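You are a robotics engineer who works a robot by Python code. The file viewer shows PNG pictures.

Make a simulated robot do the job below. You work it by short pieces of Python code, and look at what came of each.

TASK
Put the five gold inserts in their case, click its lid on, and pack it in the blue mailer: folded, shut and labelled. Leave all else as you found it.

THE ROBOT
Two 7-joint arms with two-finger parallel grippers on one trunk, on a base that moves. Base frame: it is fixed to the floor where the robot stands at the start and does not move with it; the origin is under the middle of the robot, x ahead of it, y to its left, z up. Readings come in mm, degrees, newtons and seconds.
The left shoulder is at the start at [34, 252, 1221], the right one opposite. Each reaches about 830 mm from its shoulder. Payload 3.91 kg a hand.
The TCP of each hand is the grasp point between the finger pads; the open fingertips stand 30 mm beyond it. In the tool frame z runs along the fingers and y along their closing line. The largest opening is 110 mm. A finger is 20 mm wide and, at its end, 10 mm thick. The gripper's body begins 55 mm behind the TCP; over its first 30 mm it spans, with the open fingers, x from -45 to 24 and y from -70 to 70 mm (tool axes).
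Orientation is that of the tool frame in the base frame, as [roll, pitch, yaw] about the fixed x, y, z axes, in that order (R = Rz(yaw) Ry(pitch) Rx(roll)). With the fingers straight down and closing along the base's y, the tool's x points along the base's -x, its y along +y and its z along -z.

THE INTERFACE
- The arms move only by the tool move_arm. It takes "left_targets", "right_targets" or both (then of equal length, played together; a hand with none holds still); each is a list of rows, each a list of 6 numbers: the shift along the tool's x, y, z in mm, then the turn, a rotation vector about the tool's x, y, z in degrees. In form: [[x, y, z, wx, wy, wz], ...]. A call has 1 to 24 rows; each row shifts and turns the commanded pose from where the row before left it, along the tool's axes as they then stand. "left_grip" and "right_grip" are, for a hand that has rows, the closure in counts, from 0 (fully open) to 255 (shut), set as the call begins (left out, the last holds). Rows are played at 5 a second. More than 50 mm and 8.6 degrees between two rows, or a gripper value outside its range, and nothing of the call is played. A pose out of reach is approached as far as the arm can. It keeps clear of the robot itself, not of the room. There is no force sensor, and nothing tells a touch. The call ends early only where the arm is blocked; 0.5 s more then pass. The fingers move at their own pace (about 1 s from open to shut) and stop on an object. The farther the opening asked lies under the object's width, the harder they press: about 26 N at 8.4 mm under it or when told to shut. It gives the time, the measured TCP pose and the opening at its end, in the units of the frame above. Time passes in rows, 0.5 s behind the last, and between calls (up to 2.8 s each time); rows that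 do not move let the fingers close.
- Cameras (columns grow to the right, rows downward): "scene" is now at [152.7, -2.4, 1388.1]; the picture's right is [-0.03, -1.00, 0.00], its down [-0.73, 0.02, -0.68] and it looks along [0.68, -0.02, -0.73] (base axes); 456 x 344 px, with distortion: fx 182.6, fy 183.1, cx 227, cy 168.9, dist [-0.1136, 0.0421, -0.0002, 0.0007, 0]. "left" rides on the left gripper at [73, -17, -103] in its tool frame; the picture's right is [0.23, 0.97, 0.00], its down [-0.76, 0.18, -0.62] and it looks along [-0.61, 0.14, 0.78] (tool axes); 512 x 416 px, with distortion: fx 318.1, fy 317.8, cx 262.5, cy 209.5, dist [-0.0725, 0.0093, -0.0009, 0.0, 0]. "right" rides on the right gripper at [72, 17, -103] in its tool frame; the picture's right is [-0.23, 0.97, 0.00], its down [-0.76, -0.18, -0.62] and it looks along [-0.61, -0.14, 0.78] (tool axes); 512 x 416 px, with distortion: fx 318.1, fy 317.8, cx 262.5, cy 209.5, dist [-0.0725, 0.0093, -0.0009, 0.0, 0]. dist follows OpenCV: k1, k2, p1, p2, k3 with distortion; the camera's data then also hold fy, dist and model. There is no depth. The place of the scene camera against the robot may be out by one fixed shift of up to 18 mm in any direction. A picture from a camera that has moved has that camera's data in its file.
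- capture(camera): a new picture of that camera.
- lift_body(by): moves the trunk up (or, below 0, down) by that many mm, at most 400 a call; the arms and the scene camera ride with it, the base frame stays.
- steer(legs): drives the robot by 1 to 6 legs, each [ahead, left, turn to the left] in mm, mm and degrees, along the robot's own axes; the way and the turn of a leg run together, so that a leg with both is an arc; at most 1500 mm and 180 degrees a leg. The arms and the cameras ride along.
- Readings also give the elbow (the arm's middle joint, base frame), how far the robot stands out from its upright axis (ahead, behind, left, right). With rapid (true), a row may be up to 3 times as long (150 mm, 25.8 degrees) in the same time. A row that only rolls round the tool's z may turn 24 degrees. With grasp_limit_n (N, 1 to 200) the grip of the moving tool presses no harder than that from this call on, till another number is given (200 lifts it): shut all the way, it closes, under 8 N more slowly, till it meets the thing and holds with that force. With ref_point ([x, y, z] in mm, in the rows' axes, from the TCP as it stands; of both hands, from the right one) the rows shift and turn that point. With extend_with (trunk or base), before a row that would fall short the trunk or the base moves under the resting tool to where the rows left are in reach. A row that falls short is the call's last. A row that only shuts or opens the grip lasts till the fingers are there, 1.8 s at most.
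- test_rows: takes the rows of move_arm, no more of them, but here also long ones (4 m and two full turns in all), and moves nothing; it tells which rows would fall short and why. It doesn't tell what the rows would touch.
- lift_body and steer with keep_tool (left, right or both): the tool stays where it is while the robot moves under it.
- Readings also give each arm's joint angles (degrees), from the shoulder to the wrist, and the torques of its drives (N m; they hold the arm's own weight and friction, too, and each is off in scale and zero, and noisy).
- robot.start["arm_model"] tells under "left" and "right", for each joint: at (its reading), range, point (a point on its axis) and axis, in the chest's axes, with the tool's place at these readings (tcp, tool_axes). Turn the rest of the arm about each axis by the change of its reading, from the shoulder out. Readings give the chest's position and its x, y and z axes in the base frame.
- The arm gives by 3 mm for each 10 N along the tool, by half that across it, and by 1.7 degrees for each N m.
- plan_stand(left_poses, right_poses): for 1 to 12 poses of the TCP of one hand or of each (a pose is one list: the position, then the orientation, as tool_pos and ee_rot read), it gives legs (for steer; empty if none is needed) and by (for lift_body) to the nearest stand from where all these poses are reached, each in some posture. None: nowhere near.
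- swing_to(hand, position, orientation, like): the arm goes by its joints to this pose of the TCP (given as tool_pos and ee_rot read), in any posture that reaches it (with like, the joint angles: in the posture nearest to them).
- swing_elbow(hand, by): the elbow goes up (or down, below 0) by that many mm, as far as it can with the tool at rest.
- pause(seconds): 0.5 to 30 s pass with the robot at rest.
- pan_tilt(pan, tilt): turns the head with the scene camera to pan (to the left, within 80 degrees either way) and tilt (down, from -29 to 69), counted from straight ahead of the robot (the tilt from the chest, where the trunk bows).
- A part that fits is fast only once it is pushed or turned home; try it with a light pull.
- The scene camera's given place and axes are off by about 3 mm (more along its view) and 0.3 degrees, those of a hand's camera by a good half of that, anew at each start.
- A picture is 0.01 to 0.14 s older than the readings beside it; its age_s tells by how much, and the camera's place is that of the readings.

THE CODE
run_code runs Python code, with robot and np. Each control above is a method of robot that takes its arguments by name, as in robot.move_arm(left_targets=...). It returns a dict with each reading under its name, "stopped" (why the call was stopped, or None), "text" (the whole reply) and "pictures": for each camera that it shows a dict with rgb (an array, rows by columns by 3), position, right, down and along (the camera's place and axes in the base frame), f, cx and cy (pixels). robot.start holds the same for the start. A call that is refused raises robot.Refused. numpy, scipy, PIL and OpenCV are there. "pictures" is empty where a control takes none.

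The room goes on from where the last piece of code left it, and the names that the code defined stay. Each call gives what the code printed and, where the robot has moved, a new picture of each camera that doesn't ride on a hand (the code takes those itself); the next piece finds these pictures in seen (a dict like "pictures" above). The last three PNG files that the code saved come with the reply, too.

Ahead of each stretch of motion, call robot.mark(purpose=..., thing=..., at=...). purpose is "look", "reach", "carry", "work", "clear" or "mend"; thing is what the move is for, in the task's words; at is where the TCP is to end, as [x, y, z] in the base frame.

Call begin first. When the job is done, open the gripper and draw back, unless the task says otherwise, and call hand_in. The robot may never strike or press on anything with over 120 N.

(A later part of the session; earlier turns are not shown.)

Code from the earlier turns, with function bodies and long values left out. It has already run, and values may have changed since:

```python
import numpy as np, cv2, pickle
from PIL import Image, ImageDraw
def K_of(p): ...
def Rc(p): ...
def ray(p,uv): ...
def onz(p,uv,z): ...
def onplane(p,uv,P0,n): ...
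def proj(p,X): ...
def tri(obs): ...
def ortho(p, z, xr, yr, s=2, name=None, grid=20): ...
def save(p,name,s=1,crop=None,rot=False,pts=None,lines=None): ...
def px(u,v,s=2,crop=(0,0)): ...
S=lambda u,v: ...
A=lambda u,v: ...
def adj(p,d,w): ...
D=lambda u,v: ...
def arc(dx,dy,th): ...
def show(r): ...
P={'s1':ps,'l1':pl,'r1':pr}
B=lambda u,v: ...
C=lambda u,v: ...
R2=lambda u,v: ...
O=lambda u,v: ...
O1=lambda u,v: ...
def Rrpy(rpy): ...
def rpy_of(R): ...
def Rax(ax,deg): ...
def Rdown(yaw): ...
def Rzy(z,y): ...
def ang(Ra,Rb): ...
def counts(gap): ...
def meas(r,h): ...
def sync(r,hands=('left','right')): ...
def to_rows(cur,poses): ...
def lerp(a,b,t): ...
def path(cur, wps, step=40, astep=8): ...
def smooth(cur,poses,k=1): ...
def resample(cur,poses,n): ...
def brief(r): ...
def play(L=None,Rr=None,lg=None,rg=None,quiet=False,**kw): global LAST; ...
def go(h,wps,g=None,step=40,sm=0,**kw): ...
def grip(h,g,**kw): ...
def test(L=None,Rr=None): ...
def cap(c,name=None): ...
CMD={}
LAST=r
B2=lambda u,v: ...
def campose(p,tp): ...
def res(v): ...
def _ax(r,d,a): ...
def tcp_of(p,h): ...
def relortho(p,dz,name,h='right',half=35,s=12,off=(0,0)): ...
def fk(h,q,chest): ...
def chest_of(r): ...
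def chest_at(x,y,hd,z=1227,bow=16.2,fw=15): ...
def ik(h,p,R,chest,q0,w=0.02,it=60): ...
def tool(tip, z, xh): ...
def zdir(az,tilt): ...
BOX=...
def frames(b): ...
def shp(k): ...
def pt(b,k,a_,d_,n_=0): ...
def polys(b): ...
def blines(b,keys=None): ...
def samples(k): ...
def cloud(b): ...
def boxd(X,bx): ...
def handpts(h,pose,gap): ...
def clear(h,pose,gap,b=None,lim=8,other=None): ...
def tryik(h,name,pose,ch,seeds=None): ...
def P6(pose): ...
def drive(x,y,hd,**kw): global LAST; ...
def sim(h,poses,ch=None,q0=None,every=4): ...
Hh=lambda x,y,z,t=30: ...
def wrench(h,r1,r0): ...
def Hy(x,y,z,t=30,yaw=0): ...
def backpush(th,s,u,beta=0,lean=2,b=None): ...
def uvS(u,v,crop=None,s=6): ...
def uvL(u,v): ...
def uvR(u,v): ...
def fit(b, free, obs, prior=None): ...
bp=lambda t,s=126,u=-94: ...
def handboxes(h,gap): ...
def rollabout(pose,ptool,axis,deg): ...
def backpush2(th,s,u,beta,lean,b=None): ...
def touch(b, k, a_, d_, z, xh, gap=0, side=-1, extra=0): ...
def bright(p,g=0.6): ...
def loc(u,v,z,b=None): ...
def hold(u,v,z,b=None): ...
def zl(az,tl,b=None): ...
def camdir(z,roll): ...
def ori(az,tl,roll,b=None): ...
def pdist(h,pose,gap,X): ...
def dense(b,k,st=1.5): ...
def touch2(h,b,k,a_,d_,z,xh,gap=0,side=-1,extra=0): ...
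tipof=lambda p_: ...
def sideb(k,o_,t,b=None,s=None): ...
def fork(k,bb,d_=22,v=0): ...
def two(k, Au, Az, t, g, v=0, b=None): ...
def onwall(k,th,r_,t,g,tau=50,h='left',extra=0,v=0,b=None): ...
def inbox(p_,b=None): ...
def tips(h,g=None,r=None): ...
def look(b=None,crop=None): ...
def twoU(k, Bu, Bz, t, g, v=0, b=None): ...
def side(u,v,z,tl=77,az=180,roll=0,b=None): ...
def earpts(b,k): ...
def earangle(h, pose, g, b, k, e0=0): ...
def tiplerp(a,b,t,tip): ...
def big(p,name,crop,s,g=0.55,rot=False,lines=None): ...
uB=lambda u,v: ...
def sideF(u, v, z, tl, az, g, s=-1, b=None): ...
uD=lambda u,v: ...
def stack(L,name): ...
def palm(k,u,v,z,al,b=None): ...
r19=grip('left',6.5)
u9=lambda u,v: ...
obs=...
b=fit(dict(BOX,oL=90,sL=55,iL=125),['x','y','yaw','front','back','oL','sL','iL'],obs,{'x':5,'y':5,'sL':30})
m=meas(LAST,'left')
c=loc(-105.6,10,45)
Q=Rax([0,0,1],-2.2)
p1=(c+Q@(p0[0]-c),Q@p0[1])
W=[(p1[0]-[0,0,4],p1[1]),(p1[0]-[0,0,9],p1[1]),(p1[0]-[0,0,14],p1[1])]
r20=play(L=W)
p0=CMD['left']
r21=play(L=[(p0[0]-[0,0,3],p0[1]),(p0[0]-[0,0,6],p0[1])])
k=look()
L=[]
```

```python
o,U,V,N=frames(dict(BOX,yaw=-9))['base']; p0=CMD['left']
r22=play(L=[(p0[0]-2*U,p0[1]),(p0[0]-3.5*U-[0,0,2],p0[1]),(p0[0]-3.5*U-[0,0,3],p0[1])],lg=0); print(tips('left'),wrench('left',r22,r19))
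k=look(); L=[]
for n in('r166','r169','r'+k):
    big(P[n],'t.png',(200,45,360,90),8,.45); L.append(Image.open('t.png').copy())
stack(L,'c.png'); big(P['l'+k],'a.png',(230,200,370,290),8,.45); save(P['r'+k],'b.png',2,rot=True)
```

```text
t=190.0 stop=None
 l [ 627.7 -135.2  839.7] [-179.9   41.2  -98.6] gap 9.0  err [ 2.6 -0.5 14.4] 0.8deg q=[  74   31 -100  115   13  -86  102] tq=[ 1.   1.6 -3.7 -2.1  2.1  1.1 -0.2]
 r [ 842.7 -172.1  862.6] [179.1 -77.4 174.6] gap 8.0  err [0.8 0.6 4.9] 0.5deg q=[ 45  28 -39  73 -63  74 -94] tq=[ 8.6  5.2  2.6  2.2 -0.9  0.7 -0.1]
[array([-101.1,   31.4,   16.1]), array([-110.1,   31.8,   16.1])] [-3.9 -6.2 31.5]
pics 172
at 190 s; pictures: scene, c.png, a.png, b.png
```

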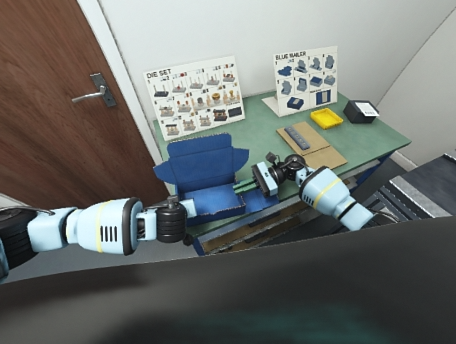

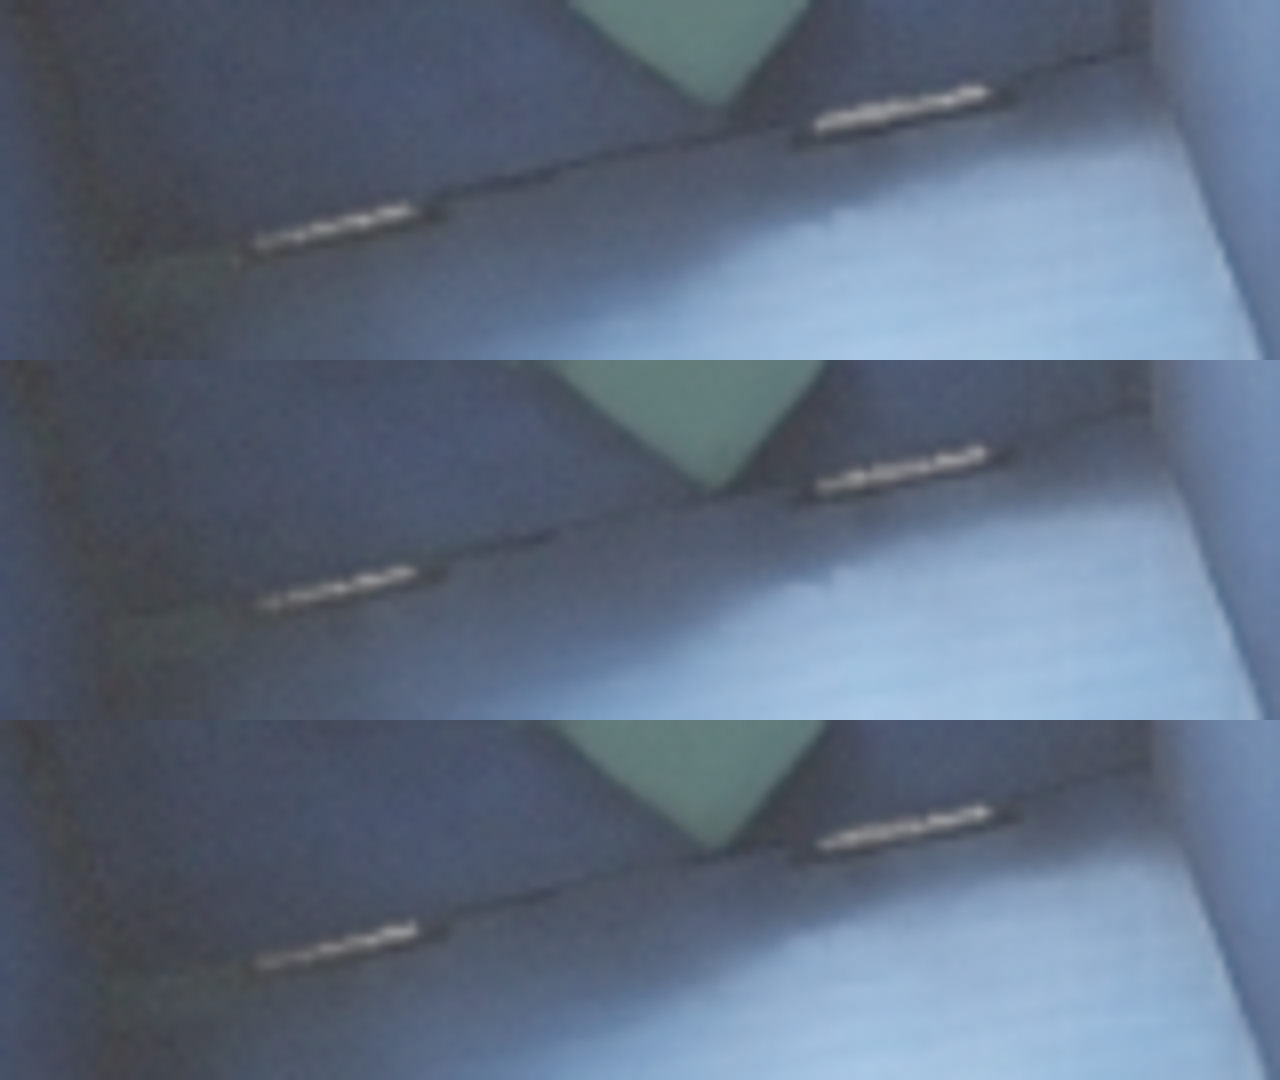

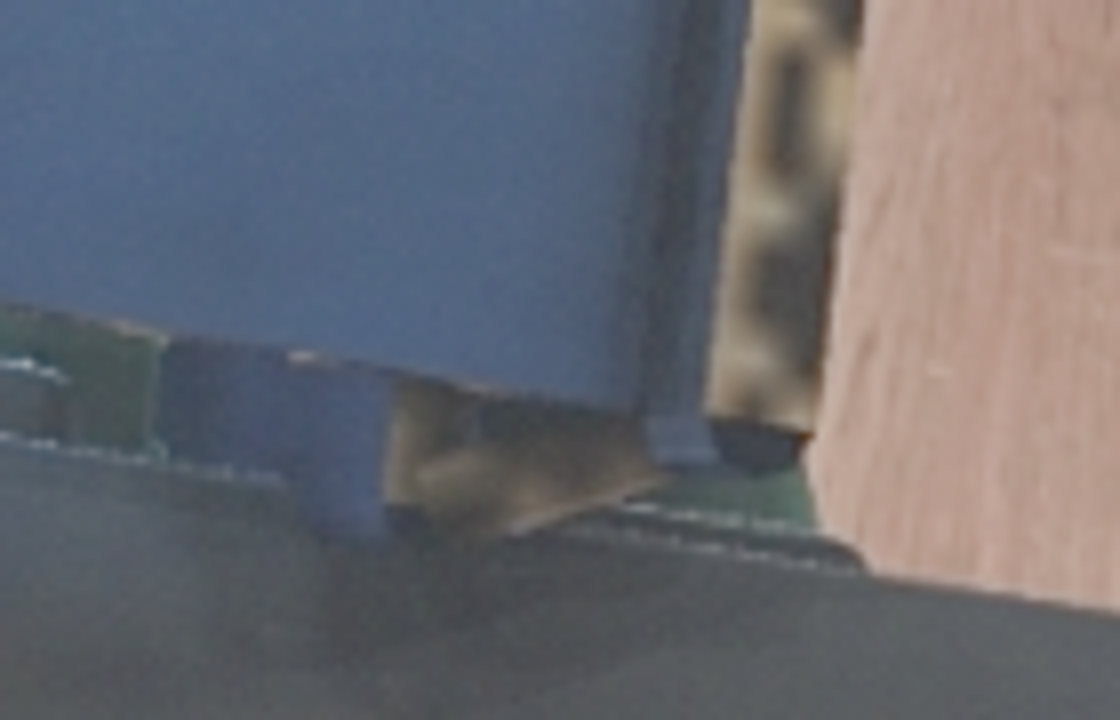

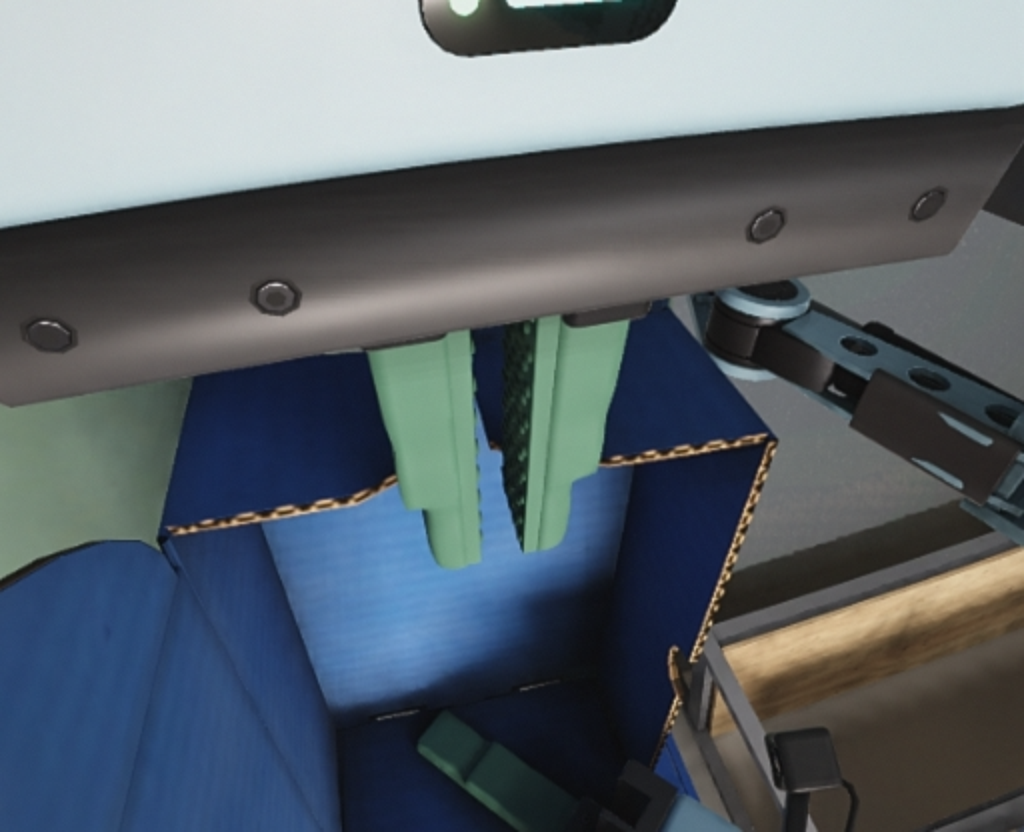

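```python
m=meas(LAST,'left'); p0=CMD['left']
T=(np.array([m[0][0],m[0][1],m[0][2]+7]),p0[1])
robot.mark(purpose='work',thing='left inner wall of the blue mailer (check that it holds)',at=[float(x) for x in T[0]])
r23=play(L=path(p0,[T],8),lg=22); print(tips('left'))
k=look(); L=[]
for n in('r172','r'+k):
    big(P[n],'t.png',(200,45,360,90),8,.45); L.append(Image.open('t.png').copy())
stack(L,'c.png'); big(P['l'+k],'a.png',(200,170,370,290),7,.45); save(P['r'+k],'b.png',2,rot=True)
```

```text
t=191.0 stop=None
 l [ 627.1 -134.5  846.3] [180.   42.  -98.7] gap 22.1  err [-0.6  0.7 -0.4] 0.1deg q=[  75   31 -101  116   12  -87  103] tq=[13.1 -0.2  5.4  3.5 -0.6 -0.5 -0. ]
 r [ 842.6 -171.6  862.9] [179.6 -77.4 174.2] gap 7.9  err [0.7 1.1 5.2] 0.4deg q=[ 45  28 -39  73 -63  74 -94] tq=[10.3  5.   3.5  2.  -0.8 -0.1 -0.1]
[array([-95.3,  32.1,  23. ]), array([-117.4,   32.9,   23. ])]
pics 175
at 191 s; pictures: scene, c.png, a.png, b.png
```

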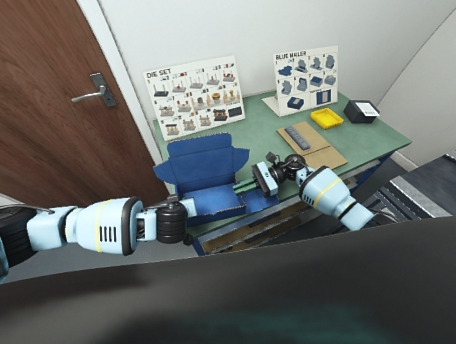

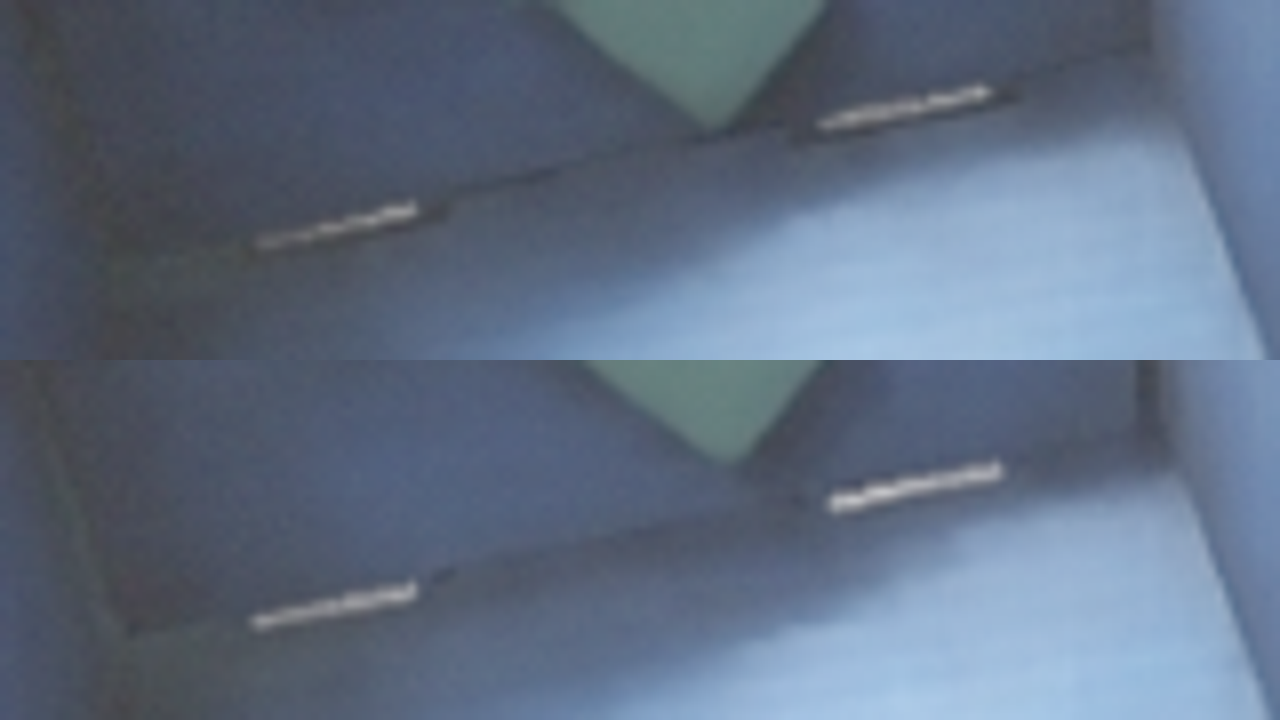

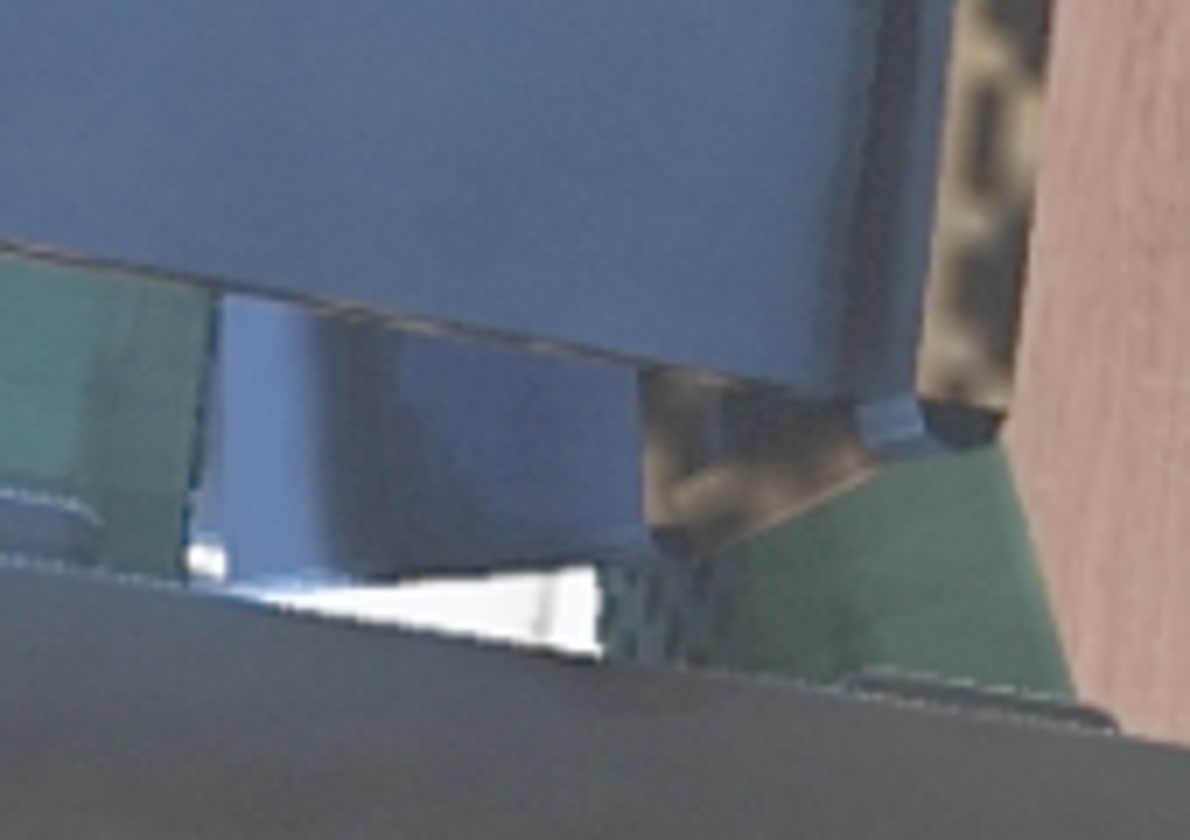

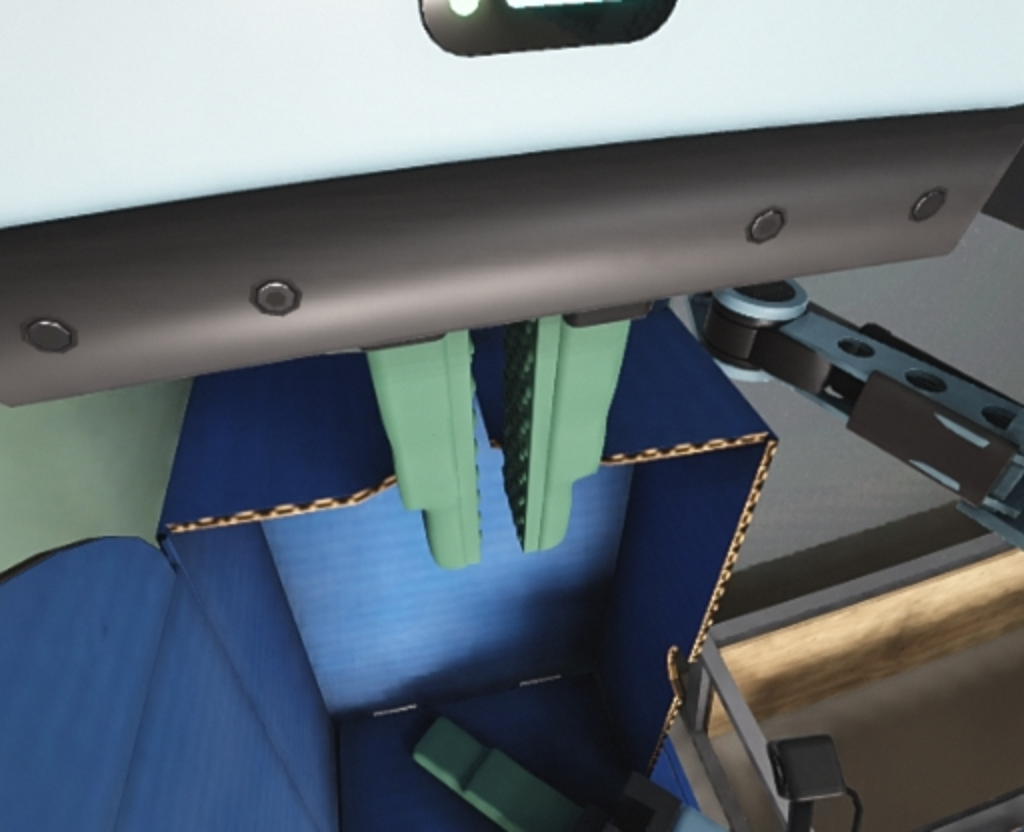

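```python
# box frame as the left hand has felt it (outer face of the left wall at u=-108.6)
m=meas(r21,'left'); yw=-8.9
Uu=Rax([0,0,1],yw)@[1,0,0]; Vv=Rax([0,0,1],yw)@[0,1,0]
tp=m[0]+m[1]@[0,0,30]; outer=tp-Uu*9.7/2
org=outer+Uu*108.6-Vv*24
BOX.update(x=float(org[0]),y=float(org[1]),yaw=yw,front=93,back=88.5,oL=90,sL=58,iL=122); print(org,tips('left'),tips('right'))
def palm2(k,u,v,z,al,ln,b=None):
    p_=palm(k,u,v,z,al,b); V=frames(b or BOX)['base'][2]; return rollabout(p_,[0,0,30],V,ln*(1 if k=='L' else -1))
W=[palm2('L',107,24,25,42,3.5),palm2('L',107.3,24,22,42,7),palm2('L',107.3,24,16,42,7),palm2('L',107.3,24,10,42,7)]
print(inbox(W[1][0]-55*W[1][1][:,2]),clear('left',W[1],22,BOX,6))
robot.mark(purpose='work',thing='left inner wall of the blue mailer',at=[float(x) for x in W[-1][0]])
r24=play(L=W); print(tips('left'),wrench('left',r24,r23))
def tabs(prev):
    k=look(); L=[]
    for n in prev+['r'+k]:
        big(P[n],'t.png',(200,45,360,90),8,.45); L.append(Image.open('t.png').copy())
    stack(L,'c.png'); big(P['l'+k],'a.png',(200,170,370,290),7,.45); save(P['r'+k],'b.png',2,rot=True)
tabs(['r172','r175'])
```

```text
[ 729.4 -155.4  817.4] [array([-93.3,  24.9,  23. ]), array([-115.4,   24.8,   23. ])] [array([85.3, -3.9, 55.3]), array([84.9,  4. , 55.4])]
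[-99.6 -32.9  84.7] ['oL:fing+ 6', 'sL:body 2', 'iL:body 2']
t=192.3 stop=None
 l [ 627.3 -135.   838.9] [ 171.1   40.5 -104.8] gap 21.6  err [0.6 0.3 5.8] 1.2deg q=[  76   28 -101  113   15  -92   99] tq=[ 8.4 -0.9  1.2  1.5  0.6  0.7 -0.1]
 r [ 842.7 -171.8  862.7] [179.4 -77.4 174.4] gap 7.9  err [0.8 0.9 5. ] 0.5deg q=[ 45  28 -39  72 -63  75 -94] tq=[ 8.6  5.6  3.   2.4 -0.9  0.2 -0.1]
[array([-95.9,  23.9,  14.1]), array([-117.4,   24. ,   16.6])] [-3.3 -2.6 14.5]
pics 178
at 192 s; pictures: scene, c.png, a.png, b.png
```

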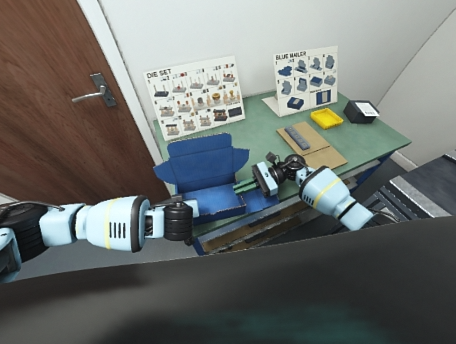

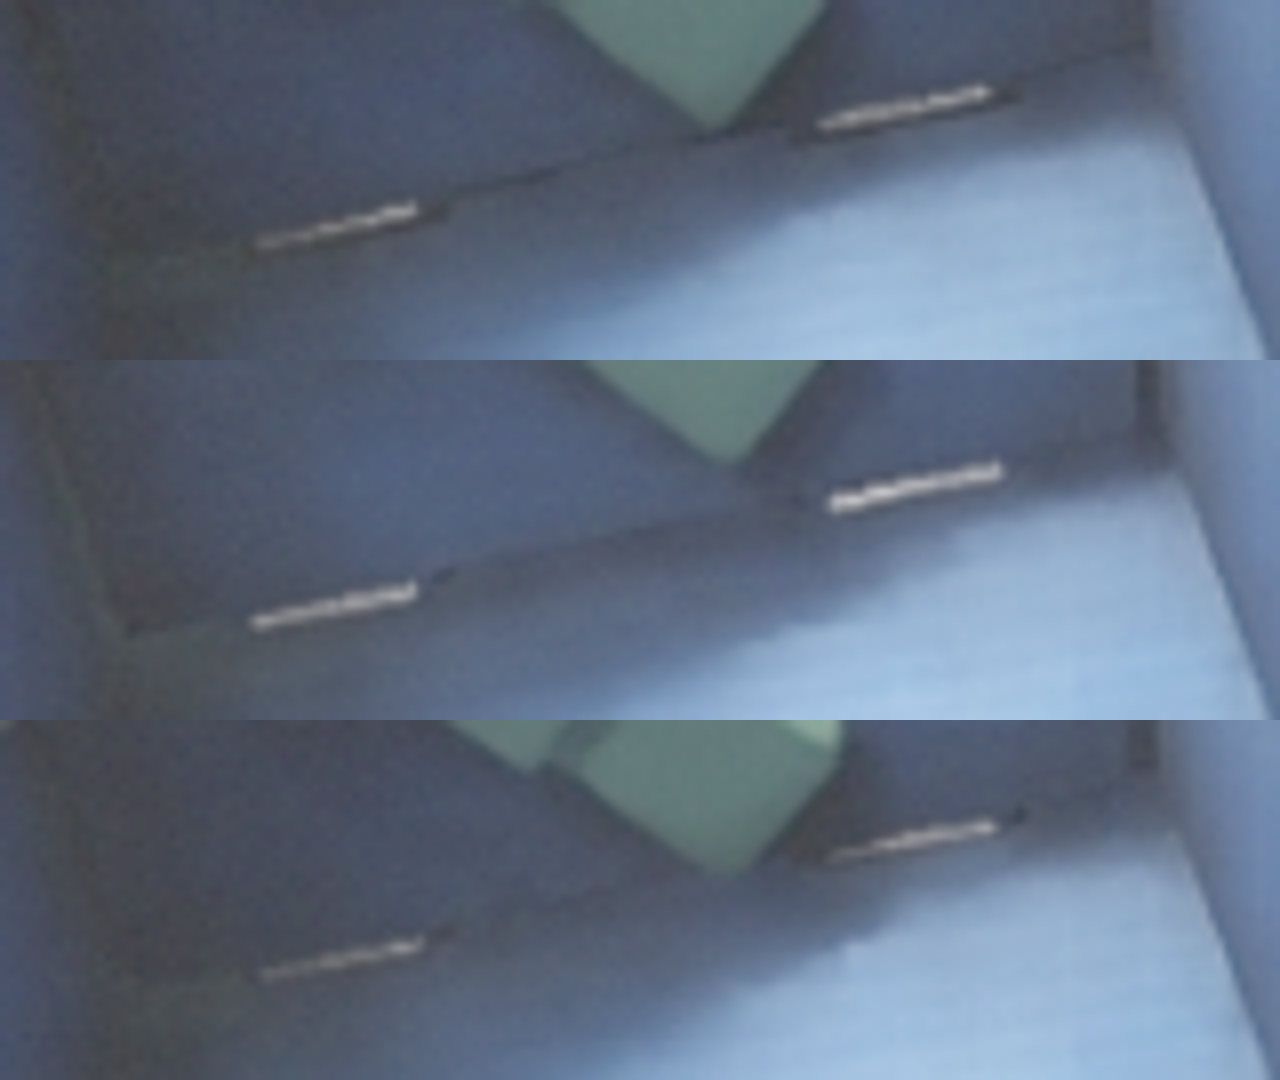

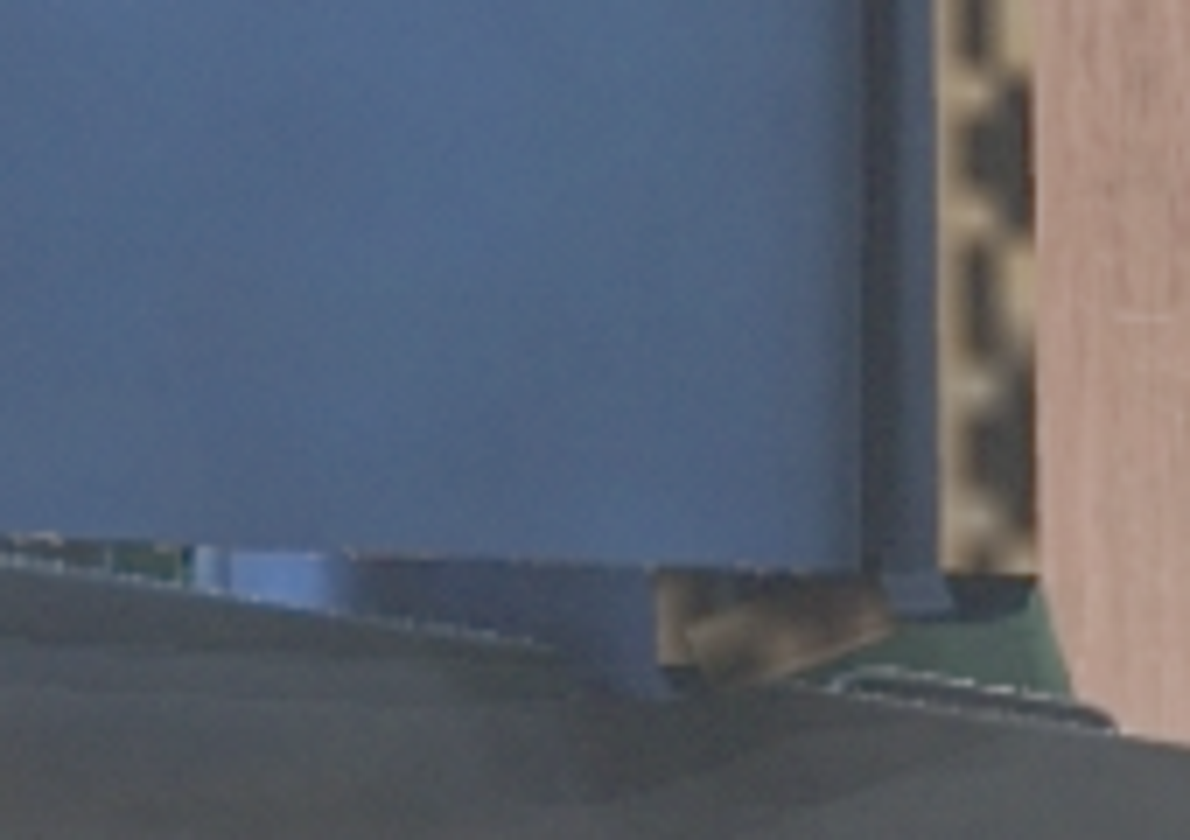

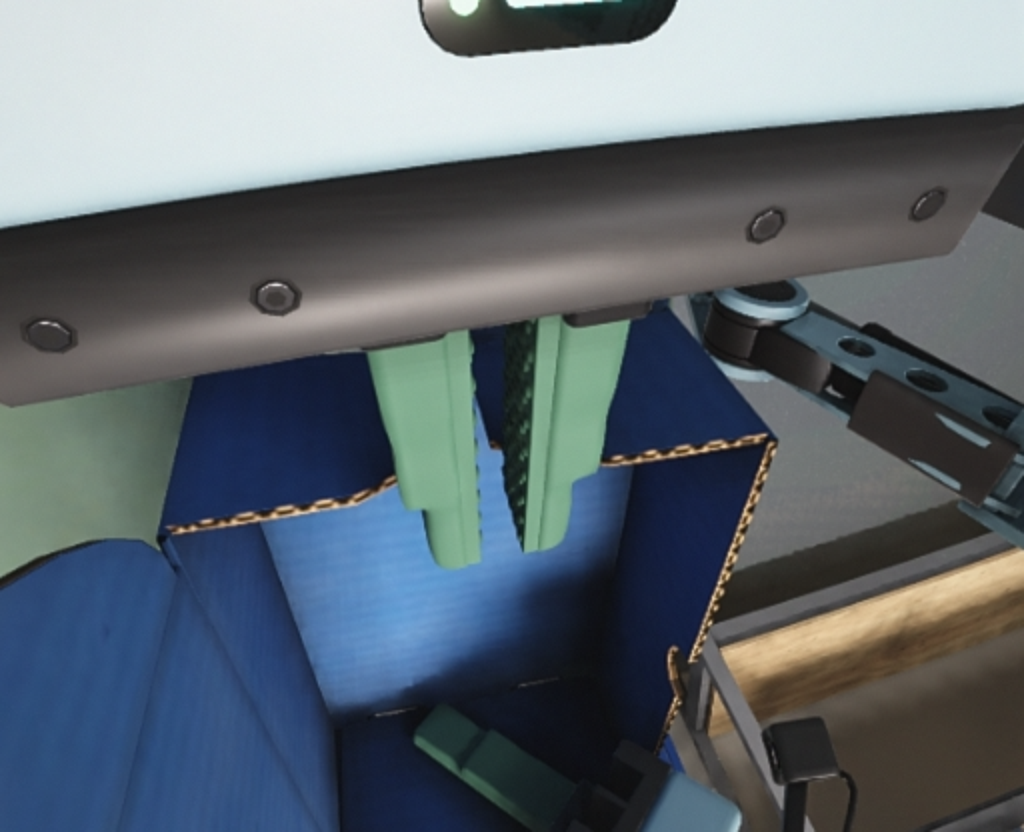

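```python
r25=play(L=[palm2('L',107.6,24,7,42,7),palm2('L',107.8,24,4,42,7)],quiet=True); print(tips('left'),wrench('left',r25,r23))
cap('right','rA'); big(cap('left','lA'),'d.png',(200,170,370,290),7,.45)
r26=grip('left',0); print(tips('left'),wrench('left',r26,r23))
tabs(['r178','rA'])
```

```text
[array([-96.3,  23.1,  12.4]), array([-117.8,   23.3,   14.8])] [-4.5 -6.7 25.1]
t=193.5 stop=None
 l [ 626.7 -135.5  837. ] [ 172.6   39.6 -104.1] gap 13.4  err [ 0.5 -0.3  9.9] 2.5deg q=[  76   28 -102  113   16  -90   99] tq=[ 3.4 -0.3 -1.6 -0.6  1.   0.9 -0.5]
 r [ 842.4 -172.1  862.7] [179.5 -77.5 174.1] gap 8.5  err [0.5 0.6 5. ] 0.5deg q=[ 45  28 -39  72 -62  74 -94] tq=[ 8.7  5.6  2.6  2.3 -1.1  0.2 -0.1]
[array([-100. ,   22.9,   12.4]), array([-113.3,   23. ,   13.7])] [-4.  -6.4 24. ]
pics 183
at 194 s; pictures: scene, c.png, a.png, b.png
```

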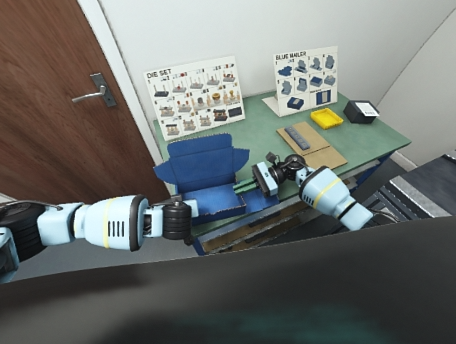

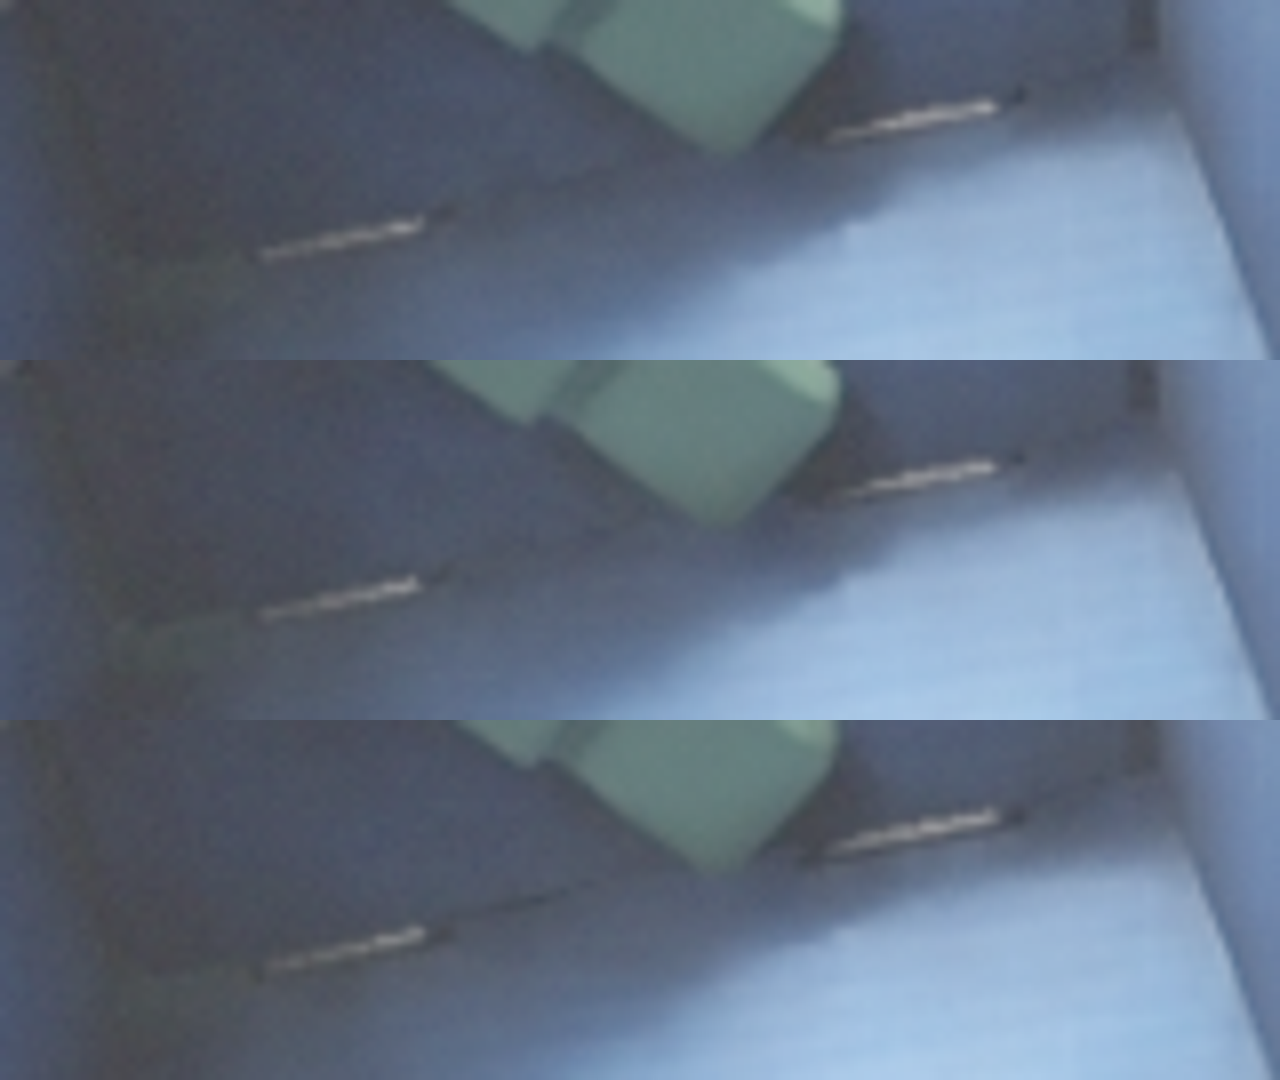

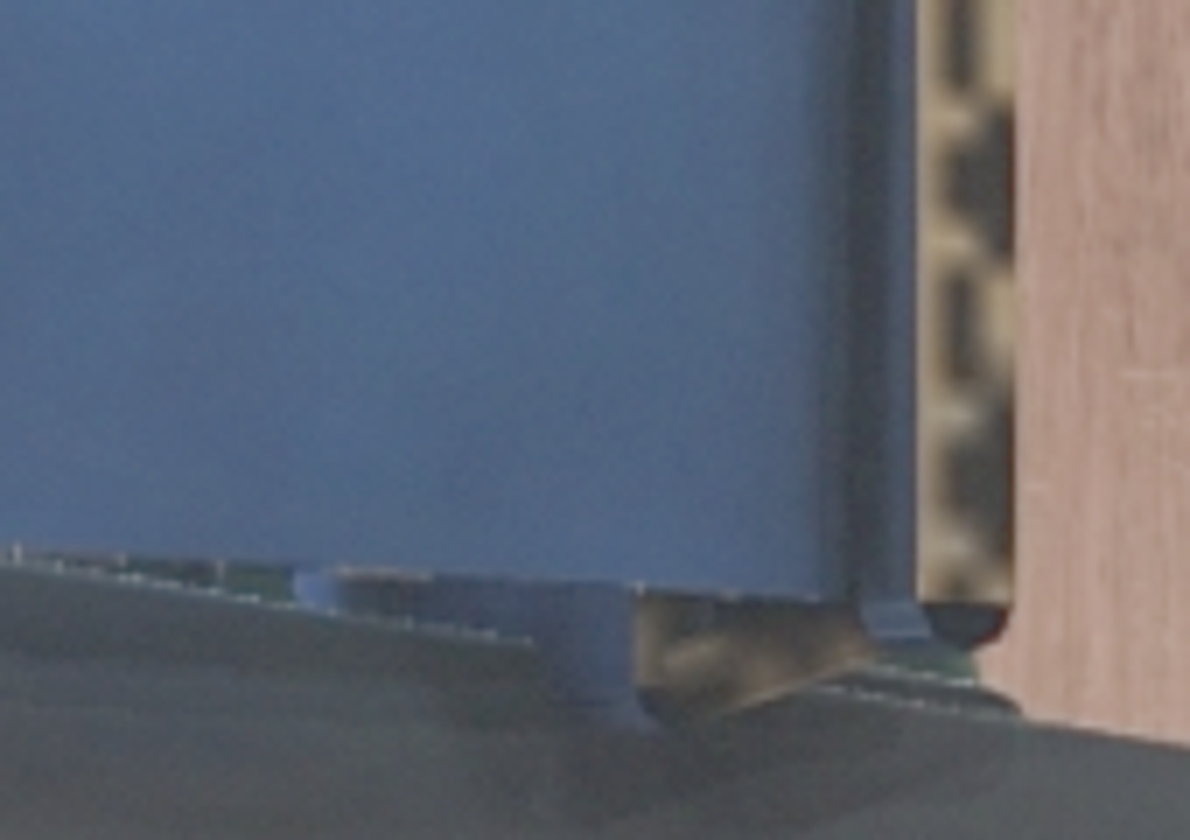

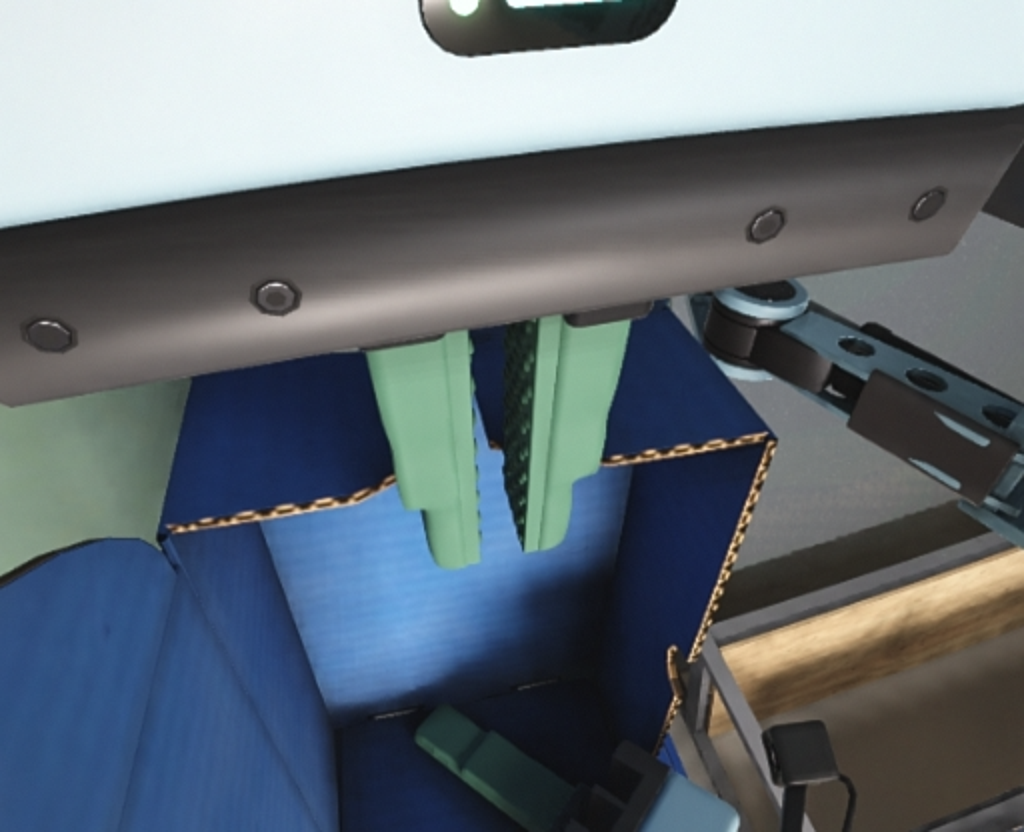

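```python
r27=play(L=[palm2('L',108.6,24,10,42,7.5),palm2('L',109.3,24,15,42,8)]); print(tips('left'),wrench('left',r27,r23))
tabs(['r172','r183'])
```

```text
t=194.4 stop=None
 l [ 626.1 -136.1  839.8] [ 172.4   40.1 -104.2] gap 13.0  err [ 1.  -1.1  1.7] 2.7deg q=[  76   28 -102  114   15  -90  100] tq=[14.   1.1  3.5  0.7 -1.1 -1.6 -0.7]
 r [ 841.5 -172.7  863.5] [179.9 -77.5 174.1] gap 8.5  err [-0.4 -0.   5.8] 0.6deg q=[ 45  28 -39  73 -63  74 -94] tq=[ 9.8  5.8  3.6  1.6 -0.9 -0.3 -0.2]
[array([-100.7,   22.4,   15.4]), array([-113.7,   22.5,   16.7])] [ 3.7 -5.5  1.6]
pics 186
at 194 s; pictures: scene, c.png, a.png, b.png
```

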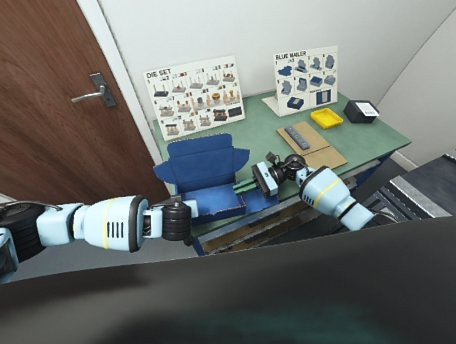

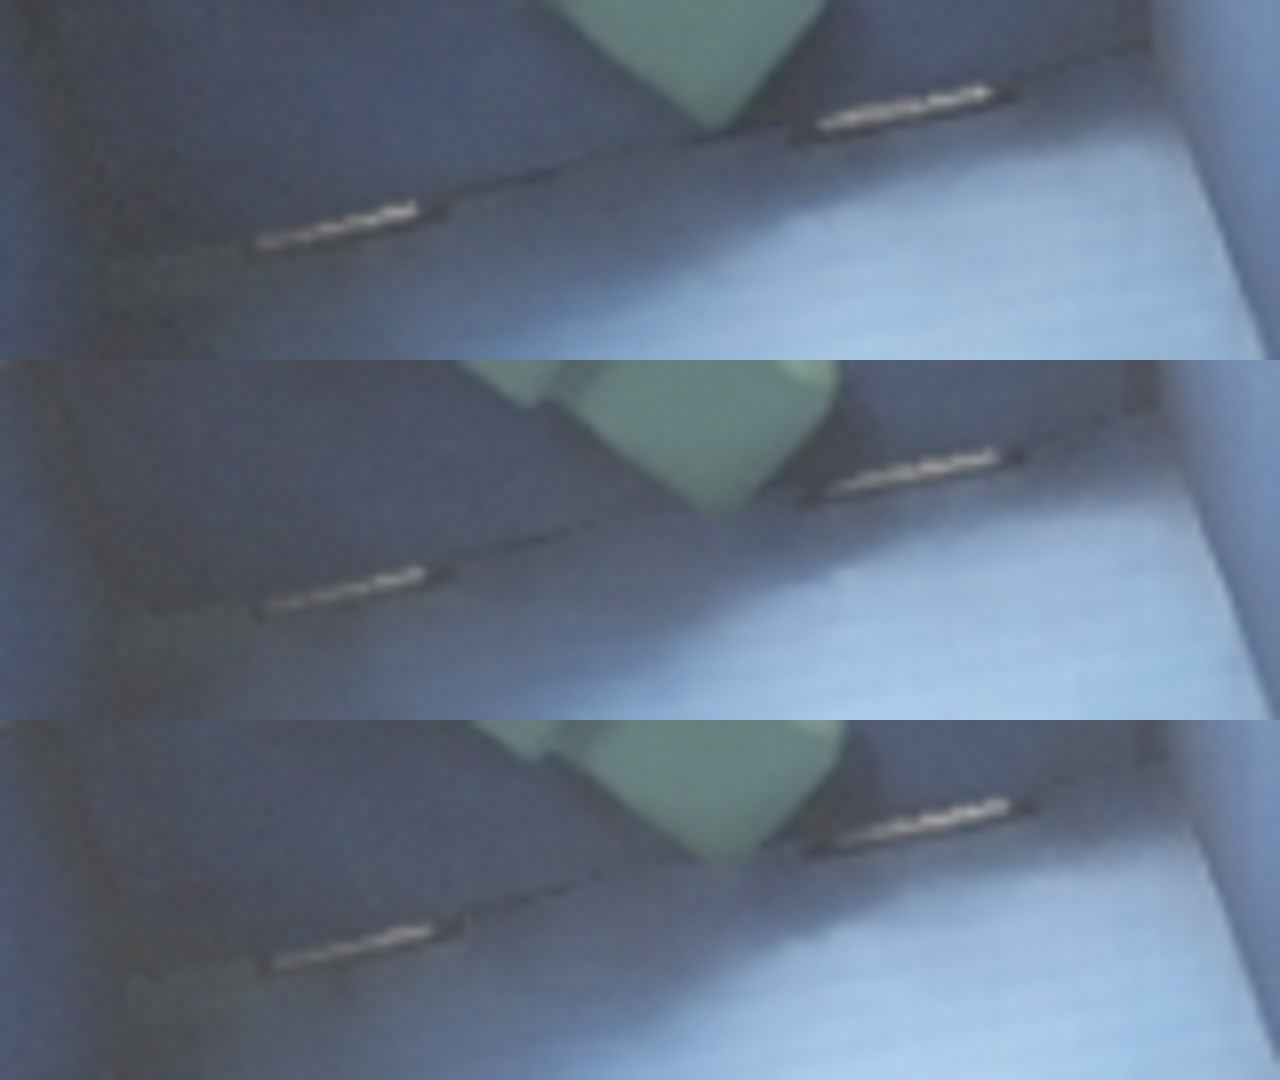

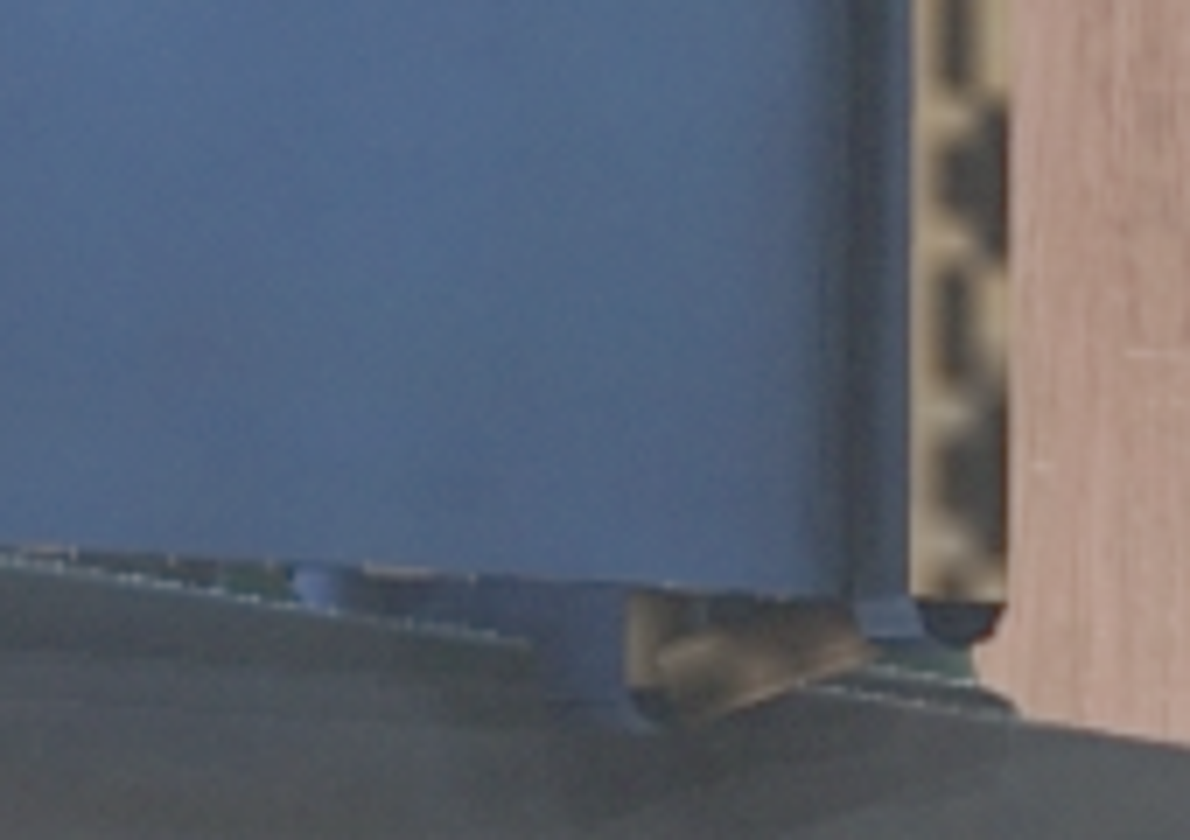

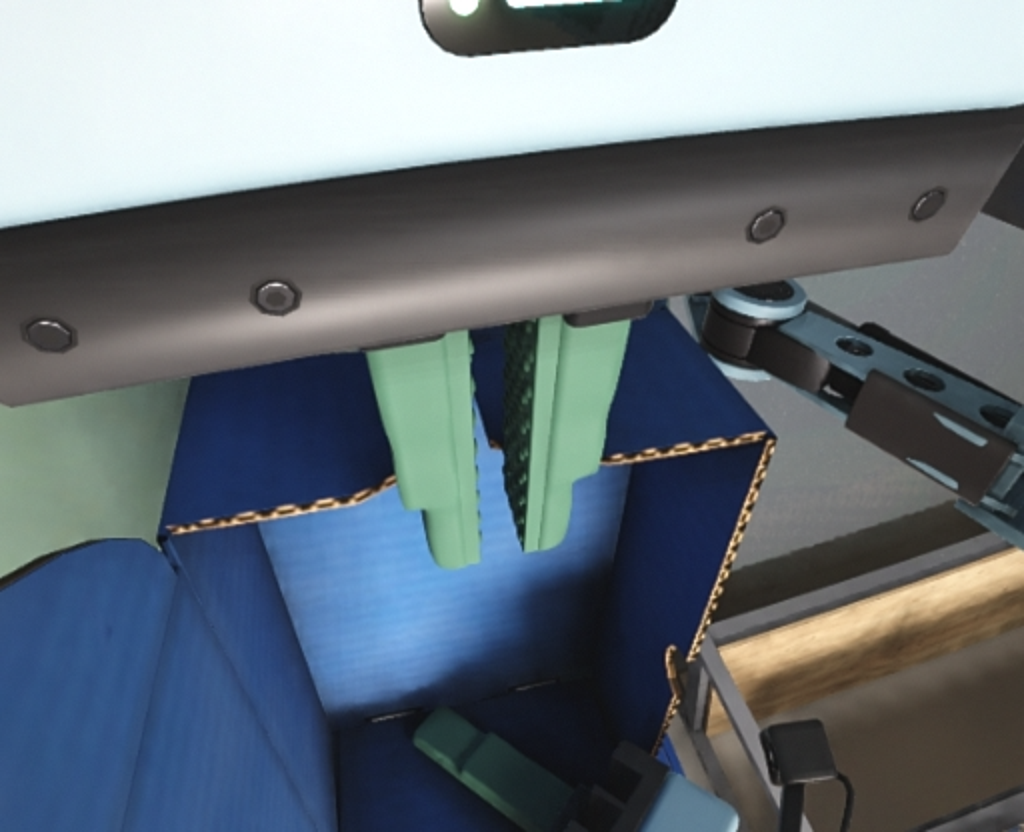

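```python
r28=play(L=[palm2('L',107.5,23,17,42,7),palm2('L',107.5,23,21,42,7)],lg=22); print(tips('left'),wrench('left',r28,r23))
tabs(['r175','r186'])
```

```text
t=195.2 stop=None
 l [ 625.2 -134.1  843.7] [ 170.9   41.4 -104.8] gap 22.2  err [-1.1  2.2 -0.4] 0.3deg q=[  76   28 -102  114   14  -92  100] tq=[13.1 -0.5  4.1  4.  -0.4 -0.6 -0.2]
 r [ 841.6 -172.3  863.2] [180.  -77.5 174.1] gap 8.6  err [-0.3  0.4  5.5] 0.7deg q=[ 45  28 -39  73 -62  75 -94] tq=[10.2  5.   3.5  1.6 -0.9 -0.3 -0.1]
[array([-97.9,  24.9,  19.2]), array([-119.9,   24.8,   21.8])] [ 0.8  1.7 -0.5]
pics 189
at 195 s; pictures: scene, c.png, a.png, b.png
```

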